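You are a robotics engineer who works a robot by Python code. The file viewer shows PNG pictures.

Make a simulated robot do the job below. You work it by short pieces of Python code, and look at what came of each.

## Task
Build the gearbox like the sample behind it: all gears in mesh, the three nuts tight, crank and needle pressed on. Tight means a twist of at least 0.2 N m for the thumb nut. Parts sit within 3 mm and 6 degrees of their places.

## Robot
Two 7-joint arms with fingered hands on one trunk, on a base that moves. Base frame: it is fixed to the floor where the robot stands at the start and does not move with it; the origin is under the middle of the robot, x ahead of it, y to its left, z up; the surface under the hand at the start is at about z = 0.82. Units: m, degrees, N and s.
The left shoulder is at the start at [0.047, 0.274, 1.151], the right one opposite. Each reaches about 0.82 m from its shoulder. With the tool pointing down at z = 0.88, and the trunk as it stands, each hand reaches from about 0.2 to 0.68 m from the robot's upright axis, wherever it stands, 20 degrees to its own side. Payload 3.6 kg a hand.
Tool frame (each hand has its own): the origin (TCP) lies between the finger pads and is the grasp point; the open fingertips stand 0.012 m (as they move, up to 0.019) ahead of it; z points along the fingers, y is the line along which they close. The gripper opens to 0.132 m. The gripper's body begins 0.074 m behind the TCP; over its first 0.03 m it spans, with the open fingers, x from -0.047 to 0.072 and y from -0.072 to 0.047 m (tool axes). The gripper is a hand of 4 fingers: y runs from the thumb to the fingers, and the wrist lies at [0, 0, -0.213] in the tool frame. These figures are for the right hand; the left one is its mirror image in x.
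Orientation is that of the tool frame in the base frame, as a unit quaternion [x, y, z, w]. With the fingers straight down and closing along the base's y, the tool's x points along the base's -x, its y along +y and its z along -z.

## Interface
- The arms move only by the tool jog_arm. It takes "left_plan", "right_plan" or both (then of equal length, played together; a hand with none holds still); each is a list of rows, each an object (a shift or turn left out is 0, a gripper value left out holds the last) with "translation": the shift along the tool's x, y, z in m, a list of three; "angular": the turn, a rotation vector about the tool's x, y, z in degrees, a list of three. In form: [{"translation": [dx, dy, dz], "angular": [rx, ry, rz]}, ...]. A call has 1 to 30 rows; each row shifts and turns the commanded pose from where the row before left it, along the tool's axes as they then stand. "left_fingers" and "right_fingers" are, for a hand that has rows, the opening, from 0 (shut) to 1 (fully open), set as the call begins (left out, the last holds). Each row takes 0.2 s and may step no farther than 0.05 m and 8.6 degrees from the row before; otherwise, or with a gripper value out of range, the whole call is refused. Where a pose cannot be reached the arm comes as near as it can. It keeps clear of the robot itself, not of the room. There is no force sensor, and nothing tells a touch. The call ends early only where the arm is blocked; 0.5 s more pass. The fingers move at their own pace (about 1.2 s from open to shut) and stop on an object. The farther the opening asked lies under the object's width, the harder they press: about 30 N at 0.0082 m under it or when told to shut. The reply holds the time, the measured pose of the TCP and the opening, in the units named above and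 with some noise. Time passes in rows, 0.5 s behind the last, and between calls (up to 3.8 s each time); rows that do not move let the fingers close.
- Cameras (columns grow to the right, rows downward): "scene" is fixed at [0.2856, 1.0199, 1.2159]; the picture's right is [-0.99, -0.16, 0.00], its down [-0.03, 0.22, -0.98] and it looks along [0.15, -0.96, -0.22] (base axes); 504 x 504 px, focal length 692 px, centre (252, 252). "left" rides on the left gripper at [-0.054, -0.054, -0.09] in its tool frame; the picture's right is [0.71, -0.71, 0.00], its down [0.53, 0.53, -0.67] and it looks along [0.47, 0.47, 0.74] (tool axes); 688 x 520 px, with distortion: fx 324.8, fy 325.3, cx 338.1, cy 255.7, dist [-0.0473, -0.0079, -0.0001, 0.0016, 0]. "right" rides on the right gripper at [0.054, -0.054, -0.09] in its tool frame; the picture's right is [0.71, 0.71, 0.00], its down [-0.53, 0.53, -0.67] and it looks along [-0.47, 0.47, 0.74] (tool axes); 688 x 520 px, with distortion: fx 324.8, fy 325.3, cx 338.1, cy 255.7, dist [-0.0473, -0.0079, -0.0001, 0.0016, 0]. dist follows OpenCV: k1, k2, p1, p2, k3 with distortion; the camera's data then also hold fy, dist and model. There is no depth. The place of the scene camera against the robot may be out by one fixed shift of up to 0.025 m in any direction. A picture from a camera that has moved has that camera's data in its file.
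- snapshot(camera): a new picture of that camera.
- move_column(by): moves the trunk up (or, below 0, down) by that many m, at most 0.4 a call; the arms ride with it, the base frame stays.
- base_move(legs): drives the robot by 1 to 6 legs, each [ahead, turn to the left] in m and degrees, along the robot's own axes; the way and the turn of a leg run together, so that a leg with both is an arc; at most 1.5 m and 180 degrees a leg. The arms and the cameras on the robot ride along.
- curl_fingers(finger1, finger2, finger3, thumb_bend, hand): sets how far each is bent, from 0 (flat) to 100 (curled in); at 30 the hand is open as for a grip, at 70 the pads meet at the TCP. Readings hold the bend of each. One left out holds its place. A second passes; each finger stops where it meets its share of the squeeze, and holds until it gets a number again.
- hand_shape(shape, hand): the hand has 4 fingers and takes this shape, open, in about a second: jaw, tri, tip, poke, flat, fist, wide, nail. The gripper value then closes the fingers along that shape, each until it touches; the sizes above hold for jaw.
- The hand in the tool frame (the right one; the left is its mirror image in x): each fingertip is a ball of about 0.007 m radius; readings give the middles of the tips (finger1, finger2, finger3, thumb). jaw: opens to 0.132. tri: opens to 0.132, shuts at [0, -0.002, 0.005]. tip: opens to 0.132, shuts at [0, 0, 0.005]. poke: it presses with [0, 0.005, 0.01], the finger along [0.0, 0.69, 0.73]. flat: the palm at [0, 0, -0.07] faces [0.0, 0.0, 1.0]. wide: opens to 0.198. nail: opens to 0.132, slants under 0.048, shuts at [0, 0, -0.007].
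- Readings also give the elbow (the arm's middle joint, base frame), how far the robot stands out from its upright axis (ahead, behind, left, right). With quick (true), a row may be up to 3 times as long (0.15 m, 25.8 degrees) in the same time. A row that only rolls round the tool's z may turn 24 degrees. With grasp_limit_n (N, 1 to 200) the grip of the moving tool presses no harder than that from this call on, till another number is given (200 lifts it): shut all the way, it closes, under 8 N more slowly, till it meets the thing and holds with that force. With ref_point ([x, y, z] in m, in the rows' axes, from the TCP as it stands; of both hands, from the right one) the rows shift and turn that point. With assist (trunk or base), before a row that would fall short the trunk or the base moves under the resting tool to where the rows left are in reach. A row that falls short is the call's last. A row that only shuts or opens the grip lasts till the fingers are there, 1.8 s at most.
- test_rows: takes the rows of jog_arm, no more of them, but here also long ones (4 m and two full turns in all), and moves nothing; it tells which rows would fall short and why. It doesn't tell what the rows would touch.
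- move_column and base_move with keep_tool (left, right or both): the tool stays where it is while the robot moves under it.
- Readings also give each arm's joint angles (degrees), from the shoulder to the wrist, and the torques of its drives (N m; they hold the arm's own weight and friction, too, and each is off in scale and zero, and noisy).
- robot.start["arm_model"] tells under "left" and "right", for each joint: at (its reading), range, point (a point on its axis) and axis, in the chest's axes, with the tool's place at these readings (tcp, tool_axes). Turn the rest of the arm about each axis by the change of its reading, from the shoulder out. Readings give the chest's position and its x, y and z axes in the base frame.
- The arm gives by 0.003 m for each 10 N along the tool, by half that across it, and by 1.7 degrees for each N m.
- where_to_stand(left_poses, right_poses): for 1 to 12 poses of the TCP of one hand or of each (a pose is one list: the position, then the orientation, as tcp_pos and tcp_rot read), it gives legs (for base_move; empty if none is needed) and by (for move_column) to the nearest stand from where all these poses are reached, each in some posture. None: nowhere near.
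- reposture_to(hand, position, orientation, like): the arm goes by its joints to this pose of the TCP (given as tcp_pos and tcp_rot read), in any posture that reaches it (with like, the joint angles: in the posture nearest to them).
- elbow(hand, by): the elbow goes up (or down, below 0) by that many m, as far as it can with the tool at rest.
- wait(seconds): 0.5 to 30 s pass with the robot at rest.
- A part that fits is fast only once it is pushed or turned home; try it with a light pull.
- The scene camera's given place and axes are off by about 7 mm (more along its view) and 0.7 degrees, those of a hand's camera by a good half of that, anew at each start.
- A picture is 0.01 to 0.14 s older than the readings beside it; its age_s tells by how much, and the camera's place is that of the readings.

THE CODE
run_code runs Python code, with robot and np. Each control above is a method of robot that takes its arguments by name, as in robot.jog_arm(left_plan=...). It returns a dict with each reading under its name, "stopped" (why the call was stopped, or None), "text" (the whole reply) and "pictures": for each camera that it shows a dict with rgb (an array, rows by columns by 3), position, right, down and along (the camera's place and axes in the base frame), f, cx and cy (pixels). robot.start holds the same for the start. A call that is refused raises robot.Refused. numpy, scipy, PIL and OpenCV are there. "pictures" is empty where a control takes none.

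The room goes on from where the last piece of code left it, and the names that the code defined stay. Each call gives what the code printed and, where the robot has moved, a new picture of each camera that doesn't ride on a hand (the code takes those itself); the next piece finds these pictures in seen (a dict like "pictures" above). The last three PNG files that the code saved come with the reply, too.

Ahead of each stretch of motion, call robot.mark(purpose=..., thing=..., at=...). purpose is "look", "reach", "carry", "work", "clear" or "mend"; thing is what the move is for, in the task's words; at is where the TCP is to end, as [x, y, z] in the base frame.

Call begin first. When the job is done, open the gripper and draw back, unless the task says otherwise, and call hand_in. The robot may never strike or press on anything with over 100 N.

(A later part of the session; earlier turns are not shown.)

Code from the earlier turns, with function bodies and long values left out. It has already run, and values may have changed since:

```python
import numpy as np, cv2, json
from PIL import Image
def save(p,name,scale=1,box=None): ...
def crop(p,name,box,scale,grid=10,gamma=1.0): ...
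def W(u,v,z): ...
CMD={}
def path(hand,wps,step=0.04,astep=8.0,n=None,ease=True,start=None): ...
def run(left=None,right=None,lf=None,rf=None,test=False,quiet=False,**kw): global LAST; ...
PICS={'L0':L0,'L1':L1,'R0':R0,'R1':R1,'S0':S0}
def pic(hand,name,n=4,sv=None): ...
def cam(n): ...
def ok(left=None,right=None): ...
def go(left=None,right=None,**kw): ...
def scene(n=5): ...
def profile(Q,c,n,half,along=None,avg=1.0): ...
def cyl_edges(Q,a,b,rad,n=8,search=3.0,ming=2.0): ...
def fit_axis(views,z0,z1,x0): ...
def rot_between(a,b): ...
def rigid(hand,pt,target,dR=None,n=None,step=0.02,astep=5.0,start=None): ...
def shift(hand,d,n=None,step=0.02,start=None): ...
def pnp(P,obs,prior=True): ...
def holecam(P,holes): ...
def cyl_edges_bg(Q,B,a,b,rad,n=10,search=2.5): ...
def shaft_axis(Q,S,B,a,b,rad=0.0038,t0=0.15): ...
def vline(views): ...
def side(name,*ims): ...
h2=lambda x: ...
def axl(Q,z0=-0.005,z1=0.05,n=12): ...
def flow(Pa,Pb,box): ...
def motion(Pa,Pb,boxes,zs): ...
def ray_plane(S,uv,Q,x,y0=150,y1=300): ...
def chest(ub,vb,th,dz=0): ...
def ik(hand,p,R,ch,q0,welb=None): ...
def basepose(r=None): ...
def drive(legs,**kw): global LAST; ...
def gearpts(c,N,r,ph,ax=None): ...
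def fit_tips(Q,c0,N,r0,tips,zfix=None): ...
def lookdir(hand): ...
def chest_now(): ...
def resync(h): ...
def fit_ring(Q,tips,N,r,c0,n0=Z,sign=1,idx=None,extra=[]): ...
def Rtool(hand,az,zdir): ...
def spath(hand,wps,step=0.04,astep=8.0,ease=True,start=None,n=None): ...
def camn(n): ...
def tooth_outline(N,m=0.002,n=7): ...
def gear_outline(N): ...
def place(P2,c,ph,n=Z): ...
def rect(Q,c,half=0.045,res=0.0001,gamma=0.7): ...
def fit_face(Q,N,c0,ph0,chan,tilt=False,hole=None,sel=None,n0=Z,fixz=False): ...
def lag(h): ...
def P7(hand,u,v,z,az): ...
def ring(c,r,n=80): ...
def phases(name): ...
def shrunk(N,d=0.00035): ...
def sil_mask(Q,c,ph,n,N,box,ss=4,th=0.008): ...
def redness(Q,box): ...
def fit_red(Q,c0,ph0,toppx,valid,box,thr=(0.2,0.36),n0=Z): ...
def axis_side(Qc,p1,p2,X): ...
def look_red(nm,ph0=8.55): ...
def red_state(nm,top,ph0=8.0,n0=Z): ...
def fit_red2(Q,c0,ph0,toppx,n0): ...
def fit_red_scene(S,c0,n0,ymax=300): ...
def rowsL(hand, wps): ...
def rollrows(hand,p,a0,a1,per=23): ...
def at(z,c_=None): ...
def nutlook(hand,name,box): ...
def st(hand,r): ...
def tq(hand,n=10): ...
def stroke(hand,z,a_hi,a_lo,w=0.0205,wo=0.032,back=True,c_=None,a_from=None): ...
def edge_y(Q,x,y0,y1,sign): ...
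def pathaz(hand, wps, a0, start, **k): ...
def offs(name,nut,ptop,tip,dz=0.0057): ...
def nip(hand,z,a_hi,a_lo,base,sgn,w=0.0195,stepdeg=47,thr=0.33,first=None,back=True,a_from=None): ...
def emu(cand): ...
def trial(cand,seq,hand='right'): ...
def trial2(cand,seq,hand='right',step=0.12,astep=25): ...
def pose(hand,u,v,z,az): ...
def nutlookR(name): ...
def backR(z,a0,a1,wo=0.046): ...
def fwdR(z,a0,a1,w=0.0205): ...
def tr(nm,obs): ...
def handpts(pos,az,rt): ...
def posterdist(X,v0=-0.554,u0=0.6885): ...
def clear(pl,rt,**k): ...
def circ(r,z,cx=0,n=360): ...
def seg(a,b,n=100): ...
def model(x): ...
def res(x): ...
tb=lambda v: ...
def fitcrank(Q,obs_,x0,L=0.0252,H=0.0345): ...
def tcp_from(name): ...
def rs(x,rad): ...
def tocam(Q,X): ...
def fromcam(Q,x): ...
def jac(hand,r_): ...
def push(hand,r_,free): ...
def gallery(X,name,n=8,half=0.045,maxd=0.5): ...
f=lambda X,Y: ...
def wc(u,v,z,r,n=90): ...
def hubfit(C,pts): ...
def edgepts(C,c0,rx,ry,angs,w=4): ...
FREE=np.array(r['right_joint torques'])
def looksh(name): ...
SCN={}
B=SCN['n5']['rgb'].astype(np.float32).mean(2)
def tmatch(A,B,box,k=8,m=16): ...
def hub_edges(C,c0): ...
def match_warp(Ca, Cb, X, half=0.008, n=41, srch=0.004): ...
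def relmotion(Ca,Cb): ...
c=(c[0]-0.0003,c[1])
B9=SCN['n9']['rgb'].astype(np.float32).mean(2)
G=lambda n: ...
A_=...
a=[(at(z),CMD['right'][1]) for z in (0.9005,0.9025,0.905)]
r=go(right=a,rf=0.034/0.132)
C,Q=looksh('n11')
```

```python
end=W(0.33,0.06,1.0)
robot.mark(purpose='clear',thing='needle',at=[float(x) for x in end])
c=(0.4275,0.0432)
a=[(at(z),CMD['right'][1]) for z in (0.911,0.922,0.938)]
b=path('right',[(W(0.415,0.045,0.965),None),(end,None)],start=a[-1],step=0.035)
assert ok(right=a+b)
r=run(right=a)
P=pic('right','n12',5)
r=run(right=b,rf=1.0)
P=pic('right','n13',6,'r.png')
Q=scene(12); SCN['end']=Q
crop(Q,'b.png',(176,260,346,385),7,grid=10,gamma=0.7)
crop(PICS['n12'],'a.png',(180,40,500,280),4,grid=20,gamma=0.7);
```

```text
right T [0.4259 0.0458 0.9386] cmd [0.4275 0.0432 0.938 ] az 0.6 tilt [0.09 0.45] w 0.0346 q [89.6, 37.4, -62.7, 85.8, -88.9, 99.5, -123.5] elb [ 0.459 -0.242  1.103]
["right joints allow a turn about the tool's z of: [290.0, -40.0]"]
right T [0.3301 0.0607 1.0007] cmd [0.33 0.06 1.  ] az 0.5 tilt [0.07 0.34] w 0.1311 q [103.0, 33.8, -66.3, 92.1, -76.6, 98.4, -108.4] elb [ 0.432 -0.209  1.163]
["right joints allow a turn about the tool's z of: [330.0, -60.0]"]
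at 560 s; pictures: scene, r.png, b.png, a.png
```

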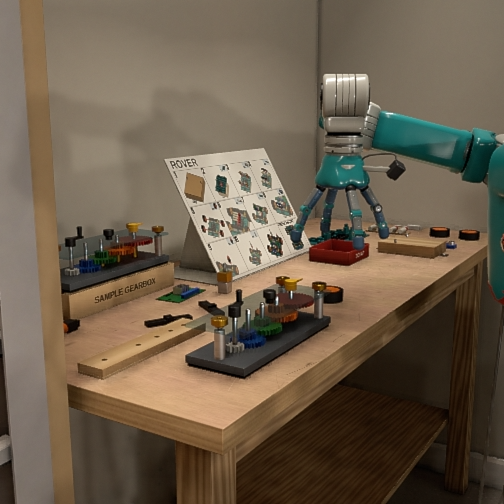

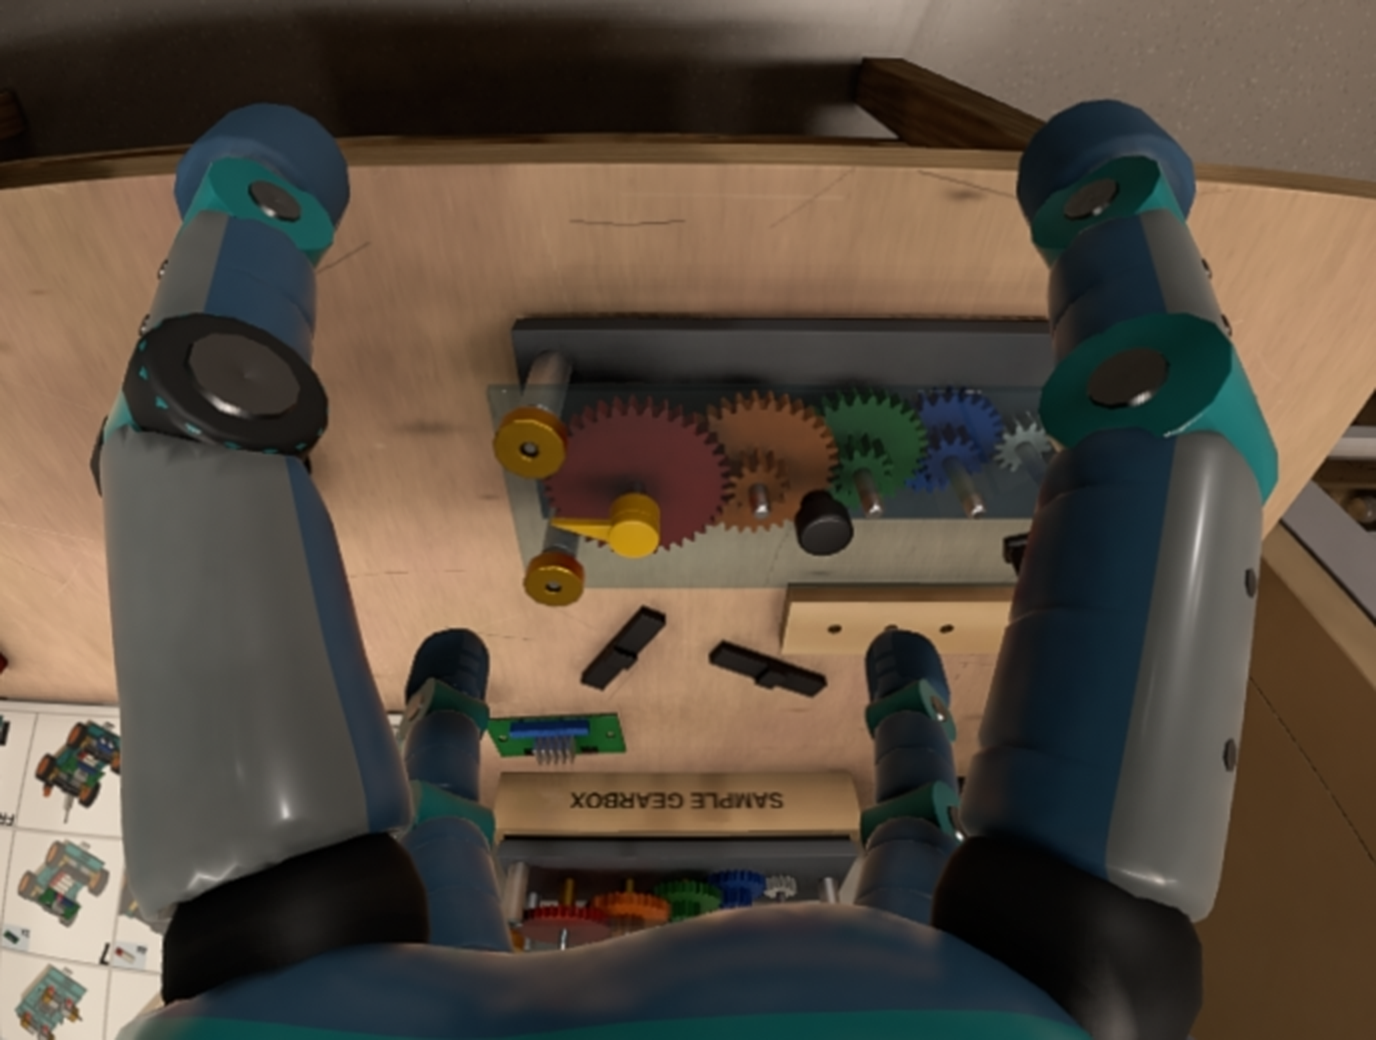

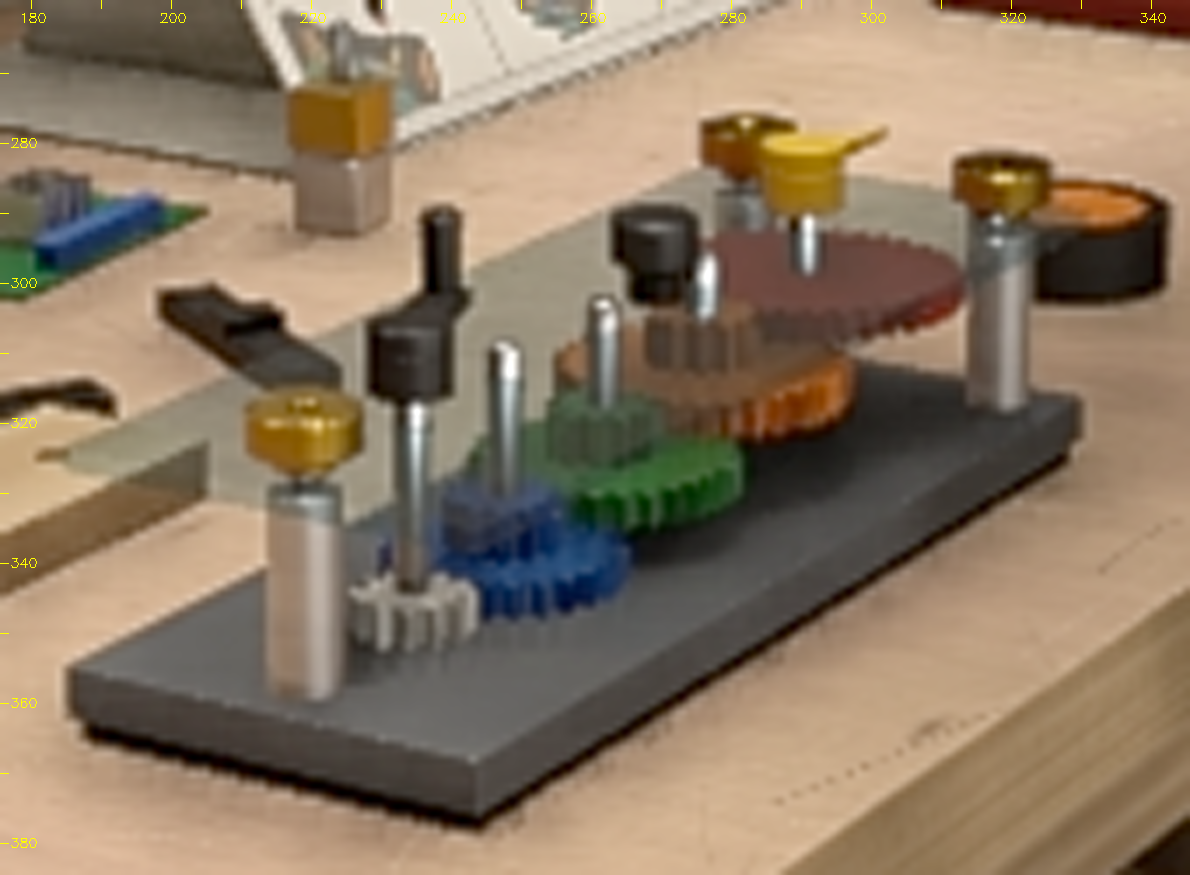

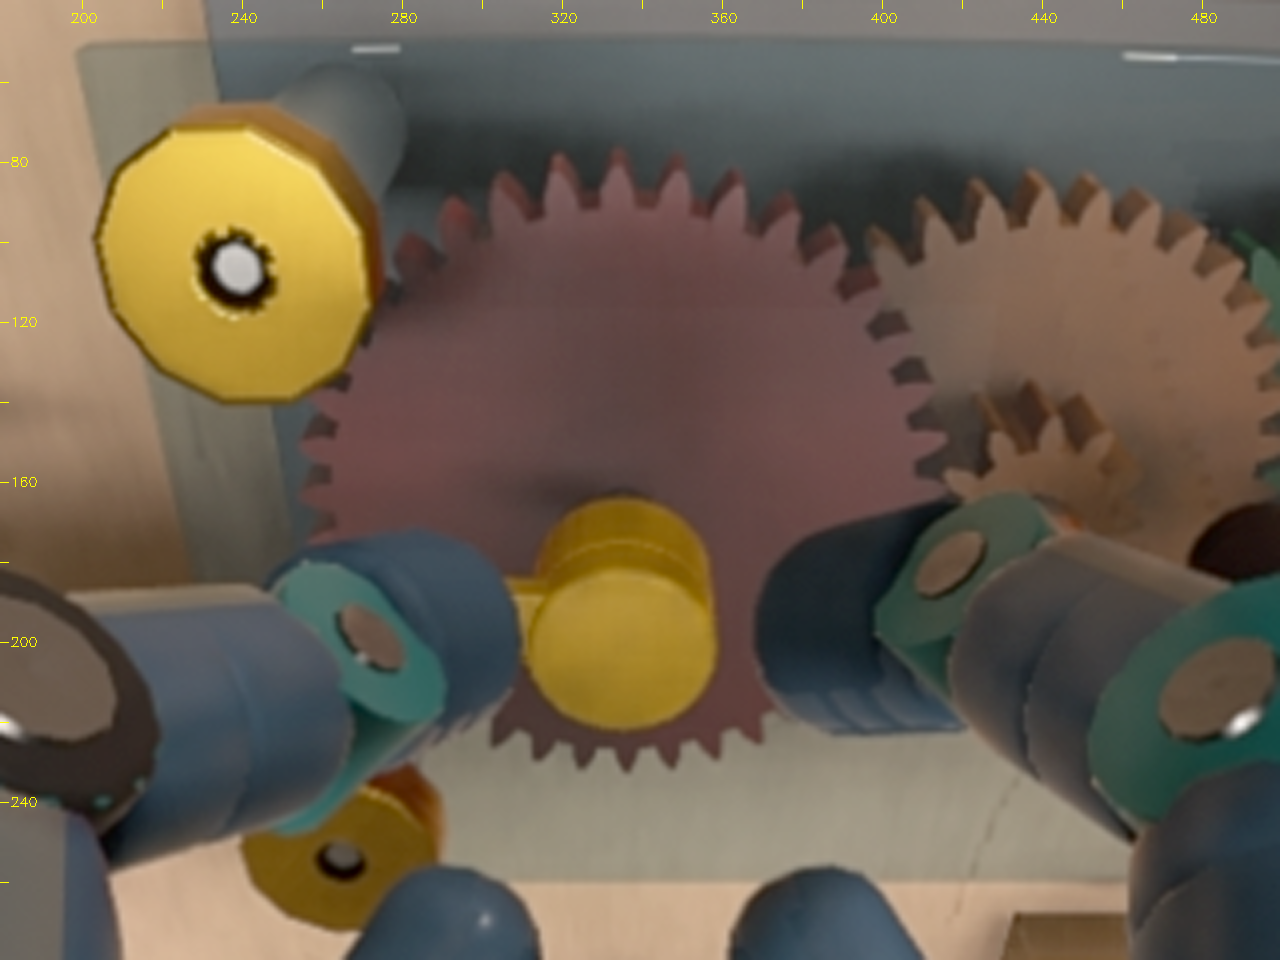

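```python
Q=scene(25); SCN['end']=Q
crop(Q,'a.png',(98,216,170,260),18,grid=2,gamma=0.75)
crop(Q,'b.png',(256,270,332,322),17,grid=2,gamma=0.75)
crop(Q,'c.png',(54,220,114,282),18,grid=2,gamma=0.75);
```

```text
at 560 s; pictures: a.png, b.png, c.png
```

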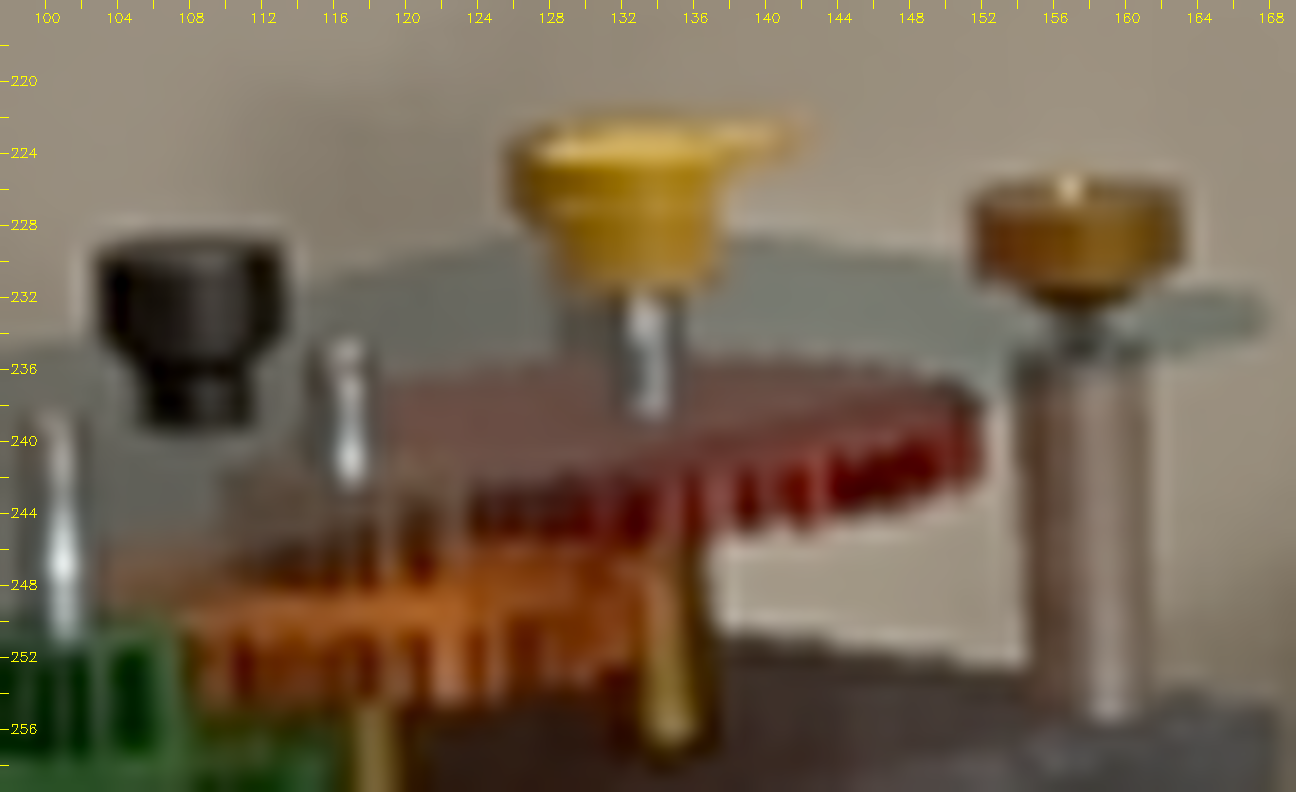

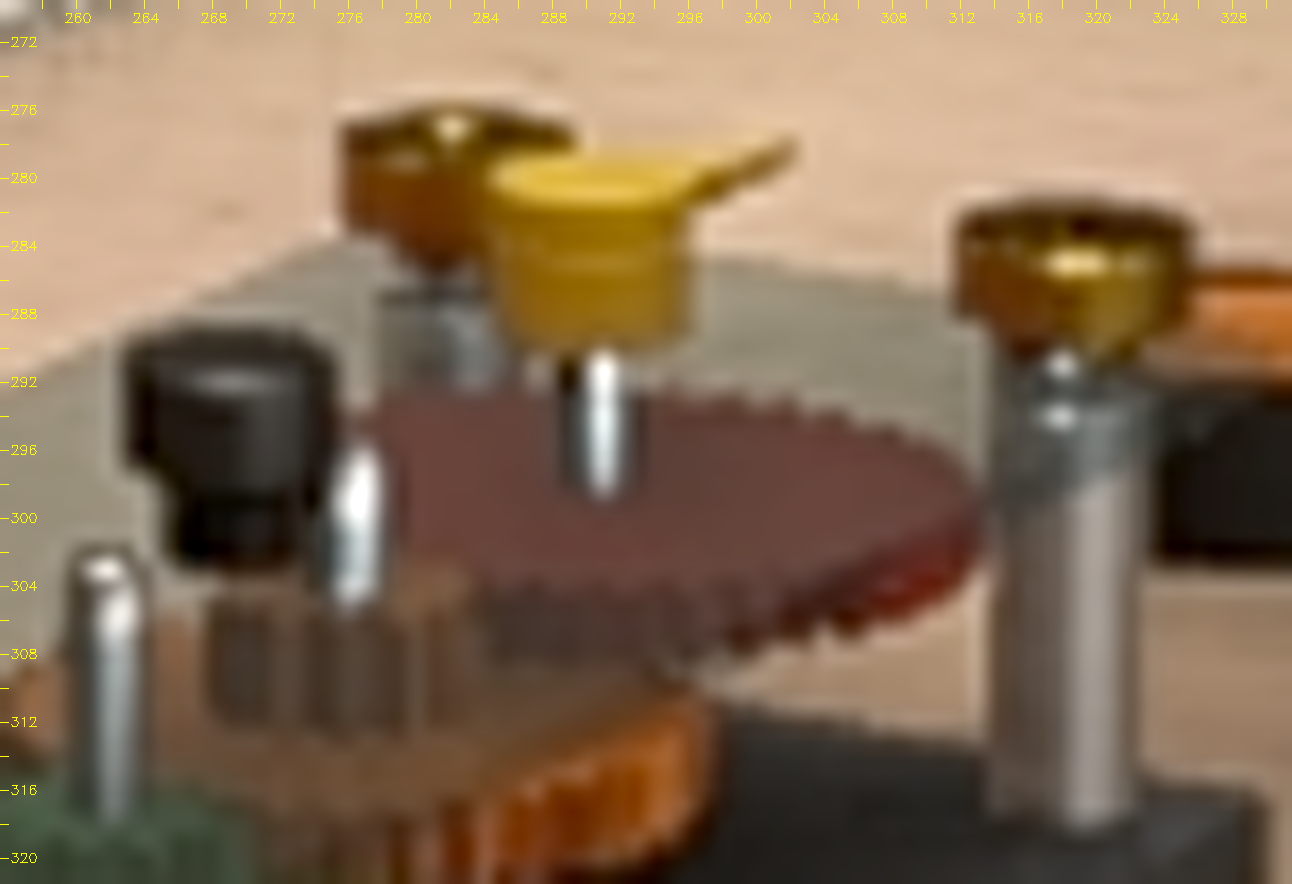

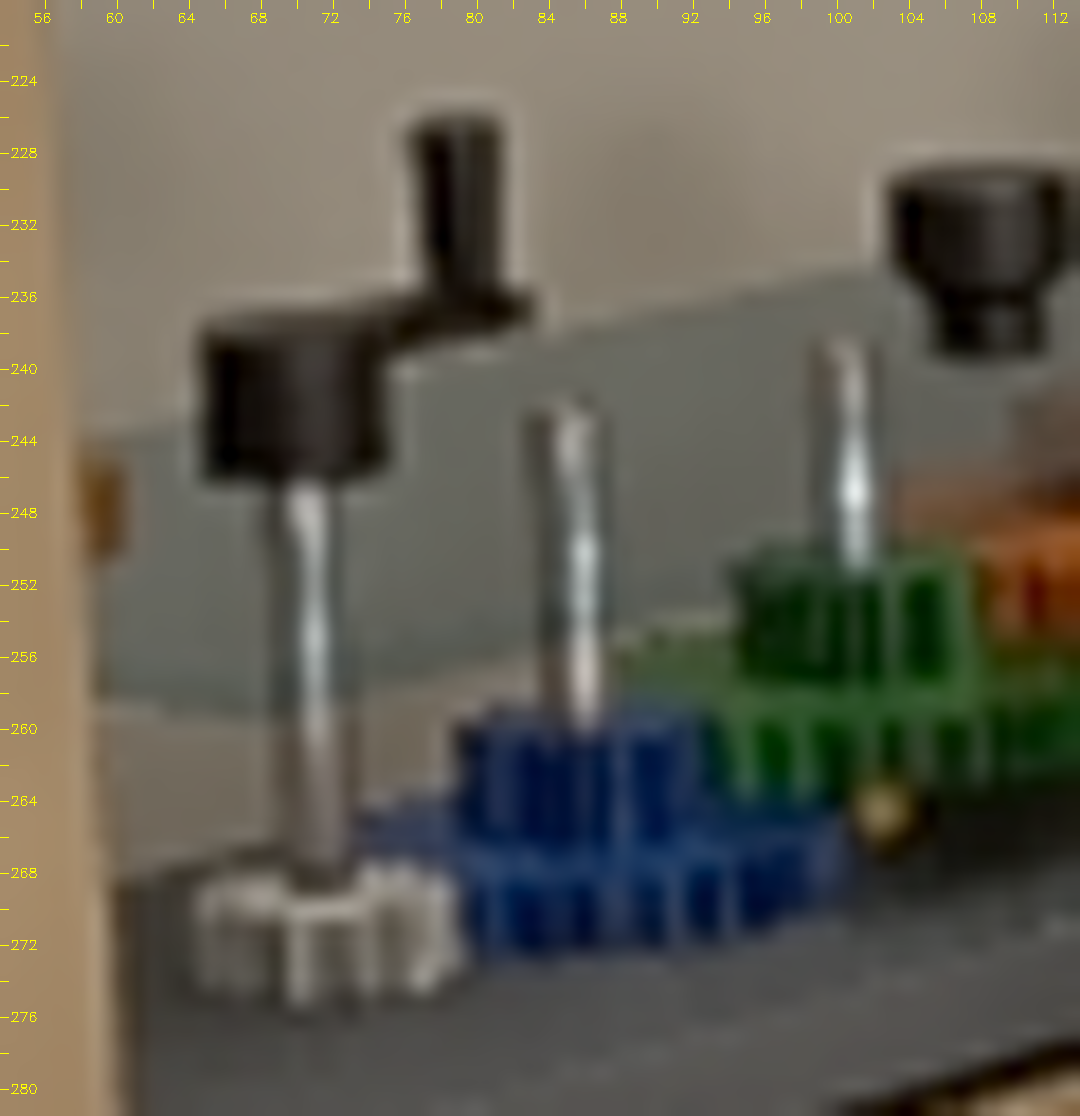

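Request:
hand_in()

```text
Handed in.
```

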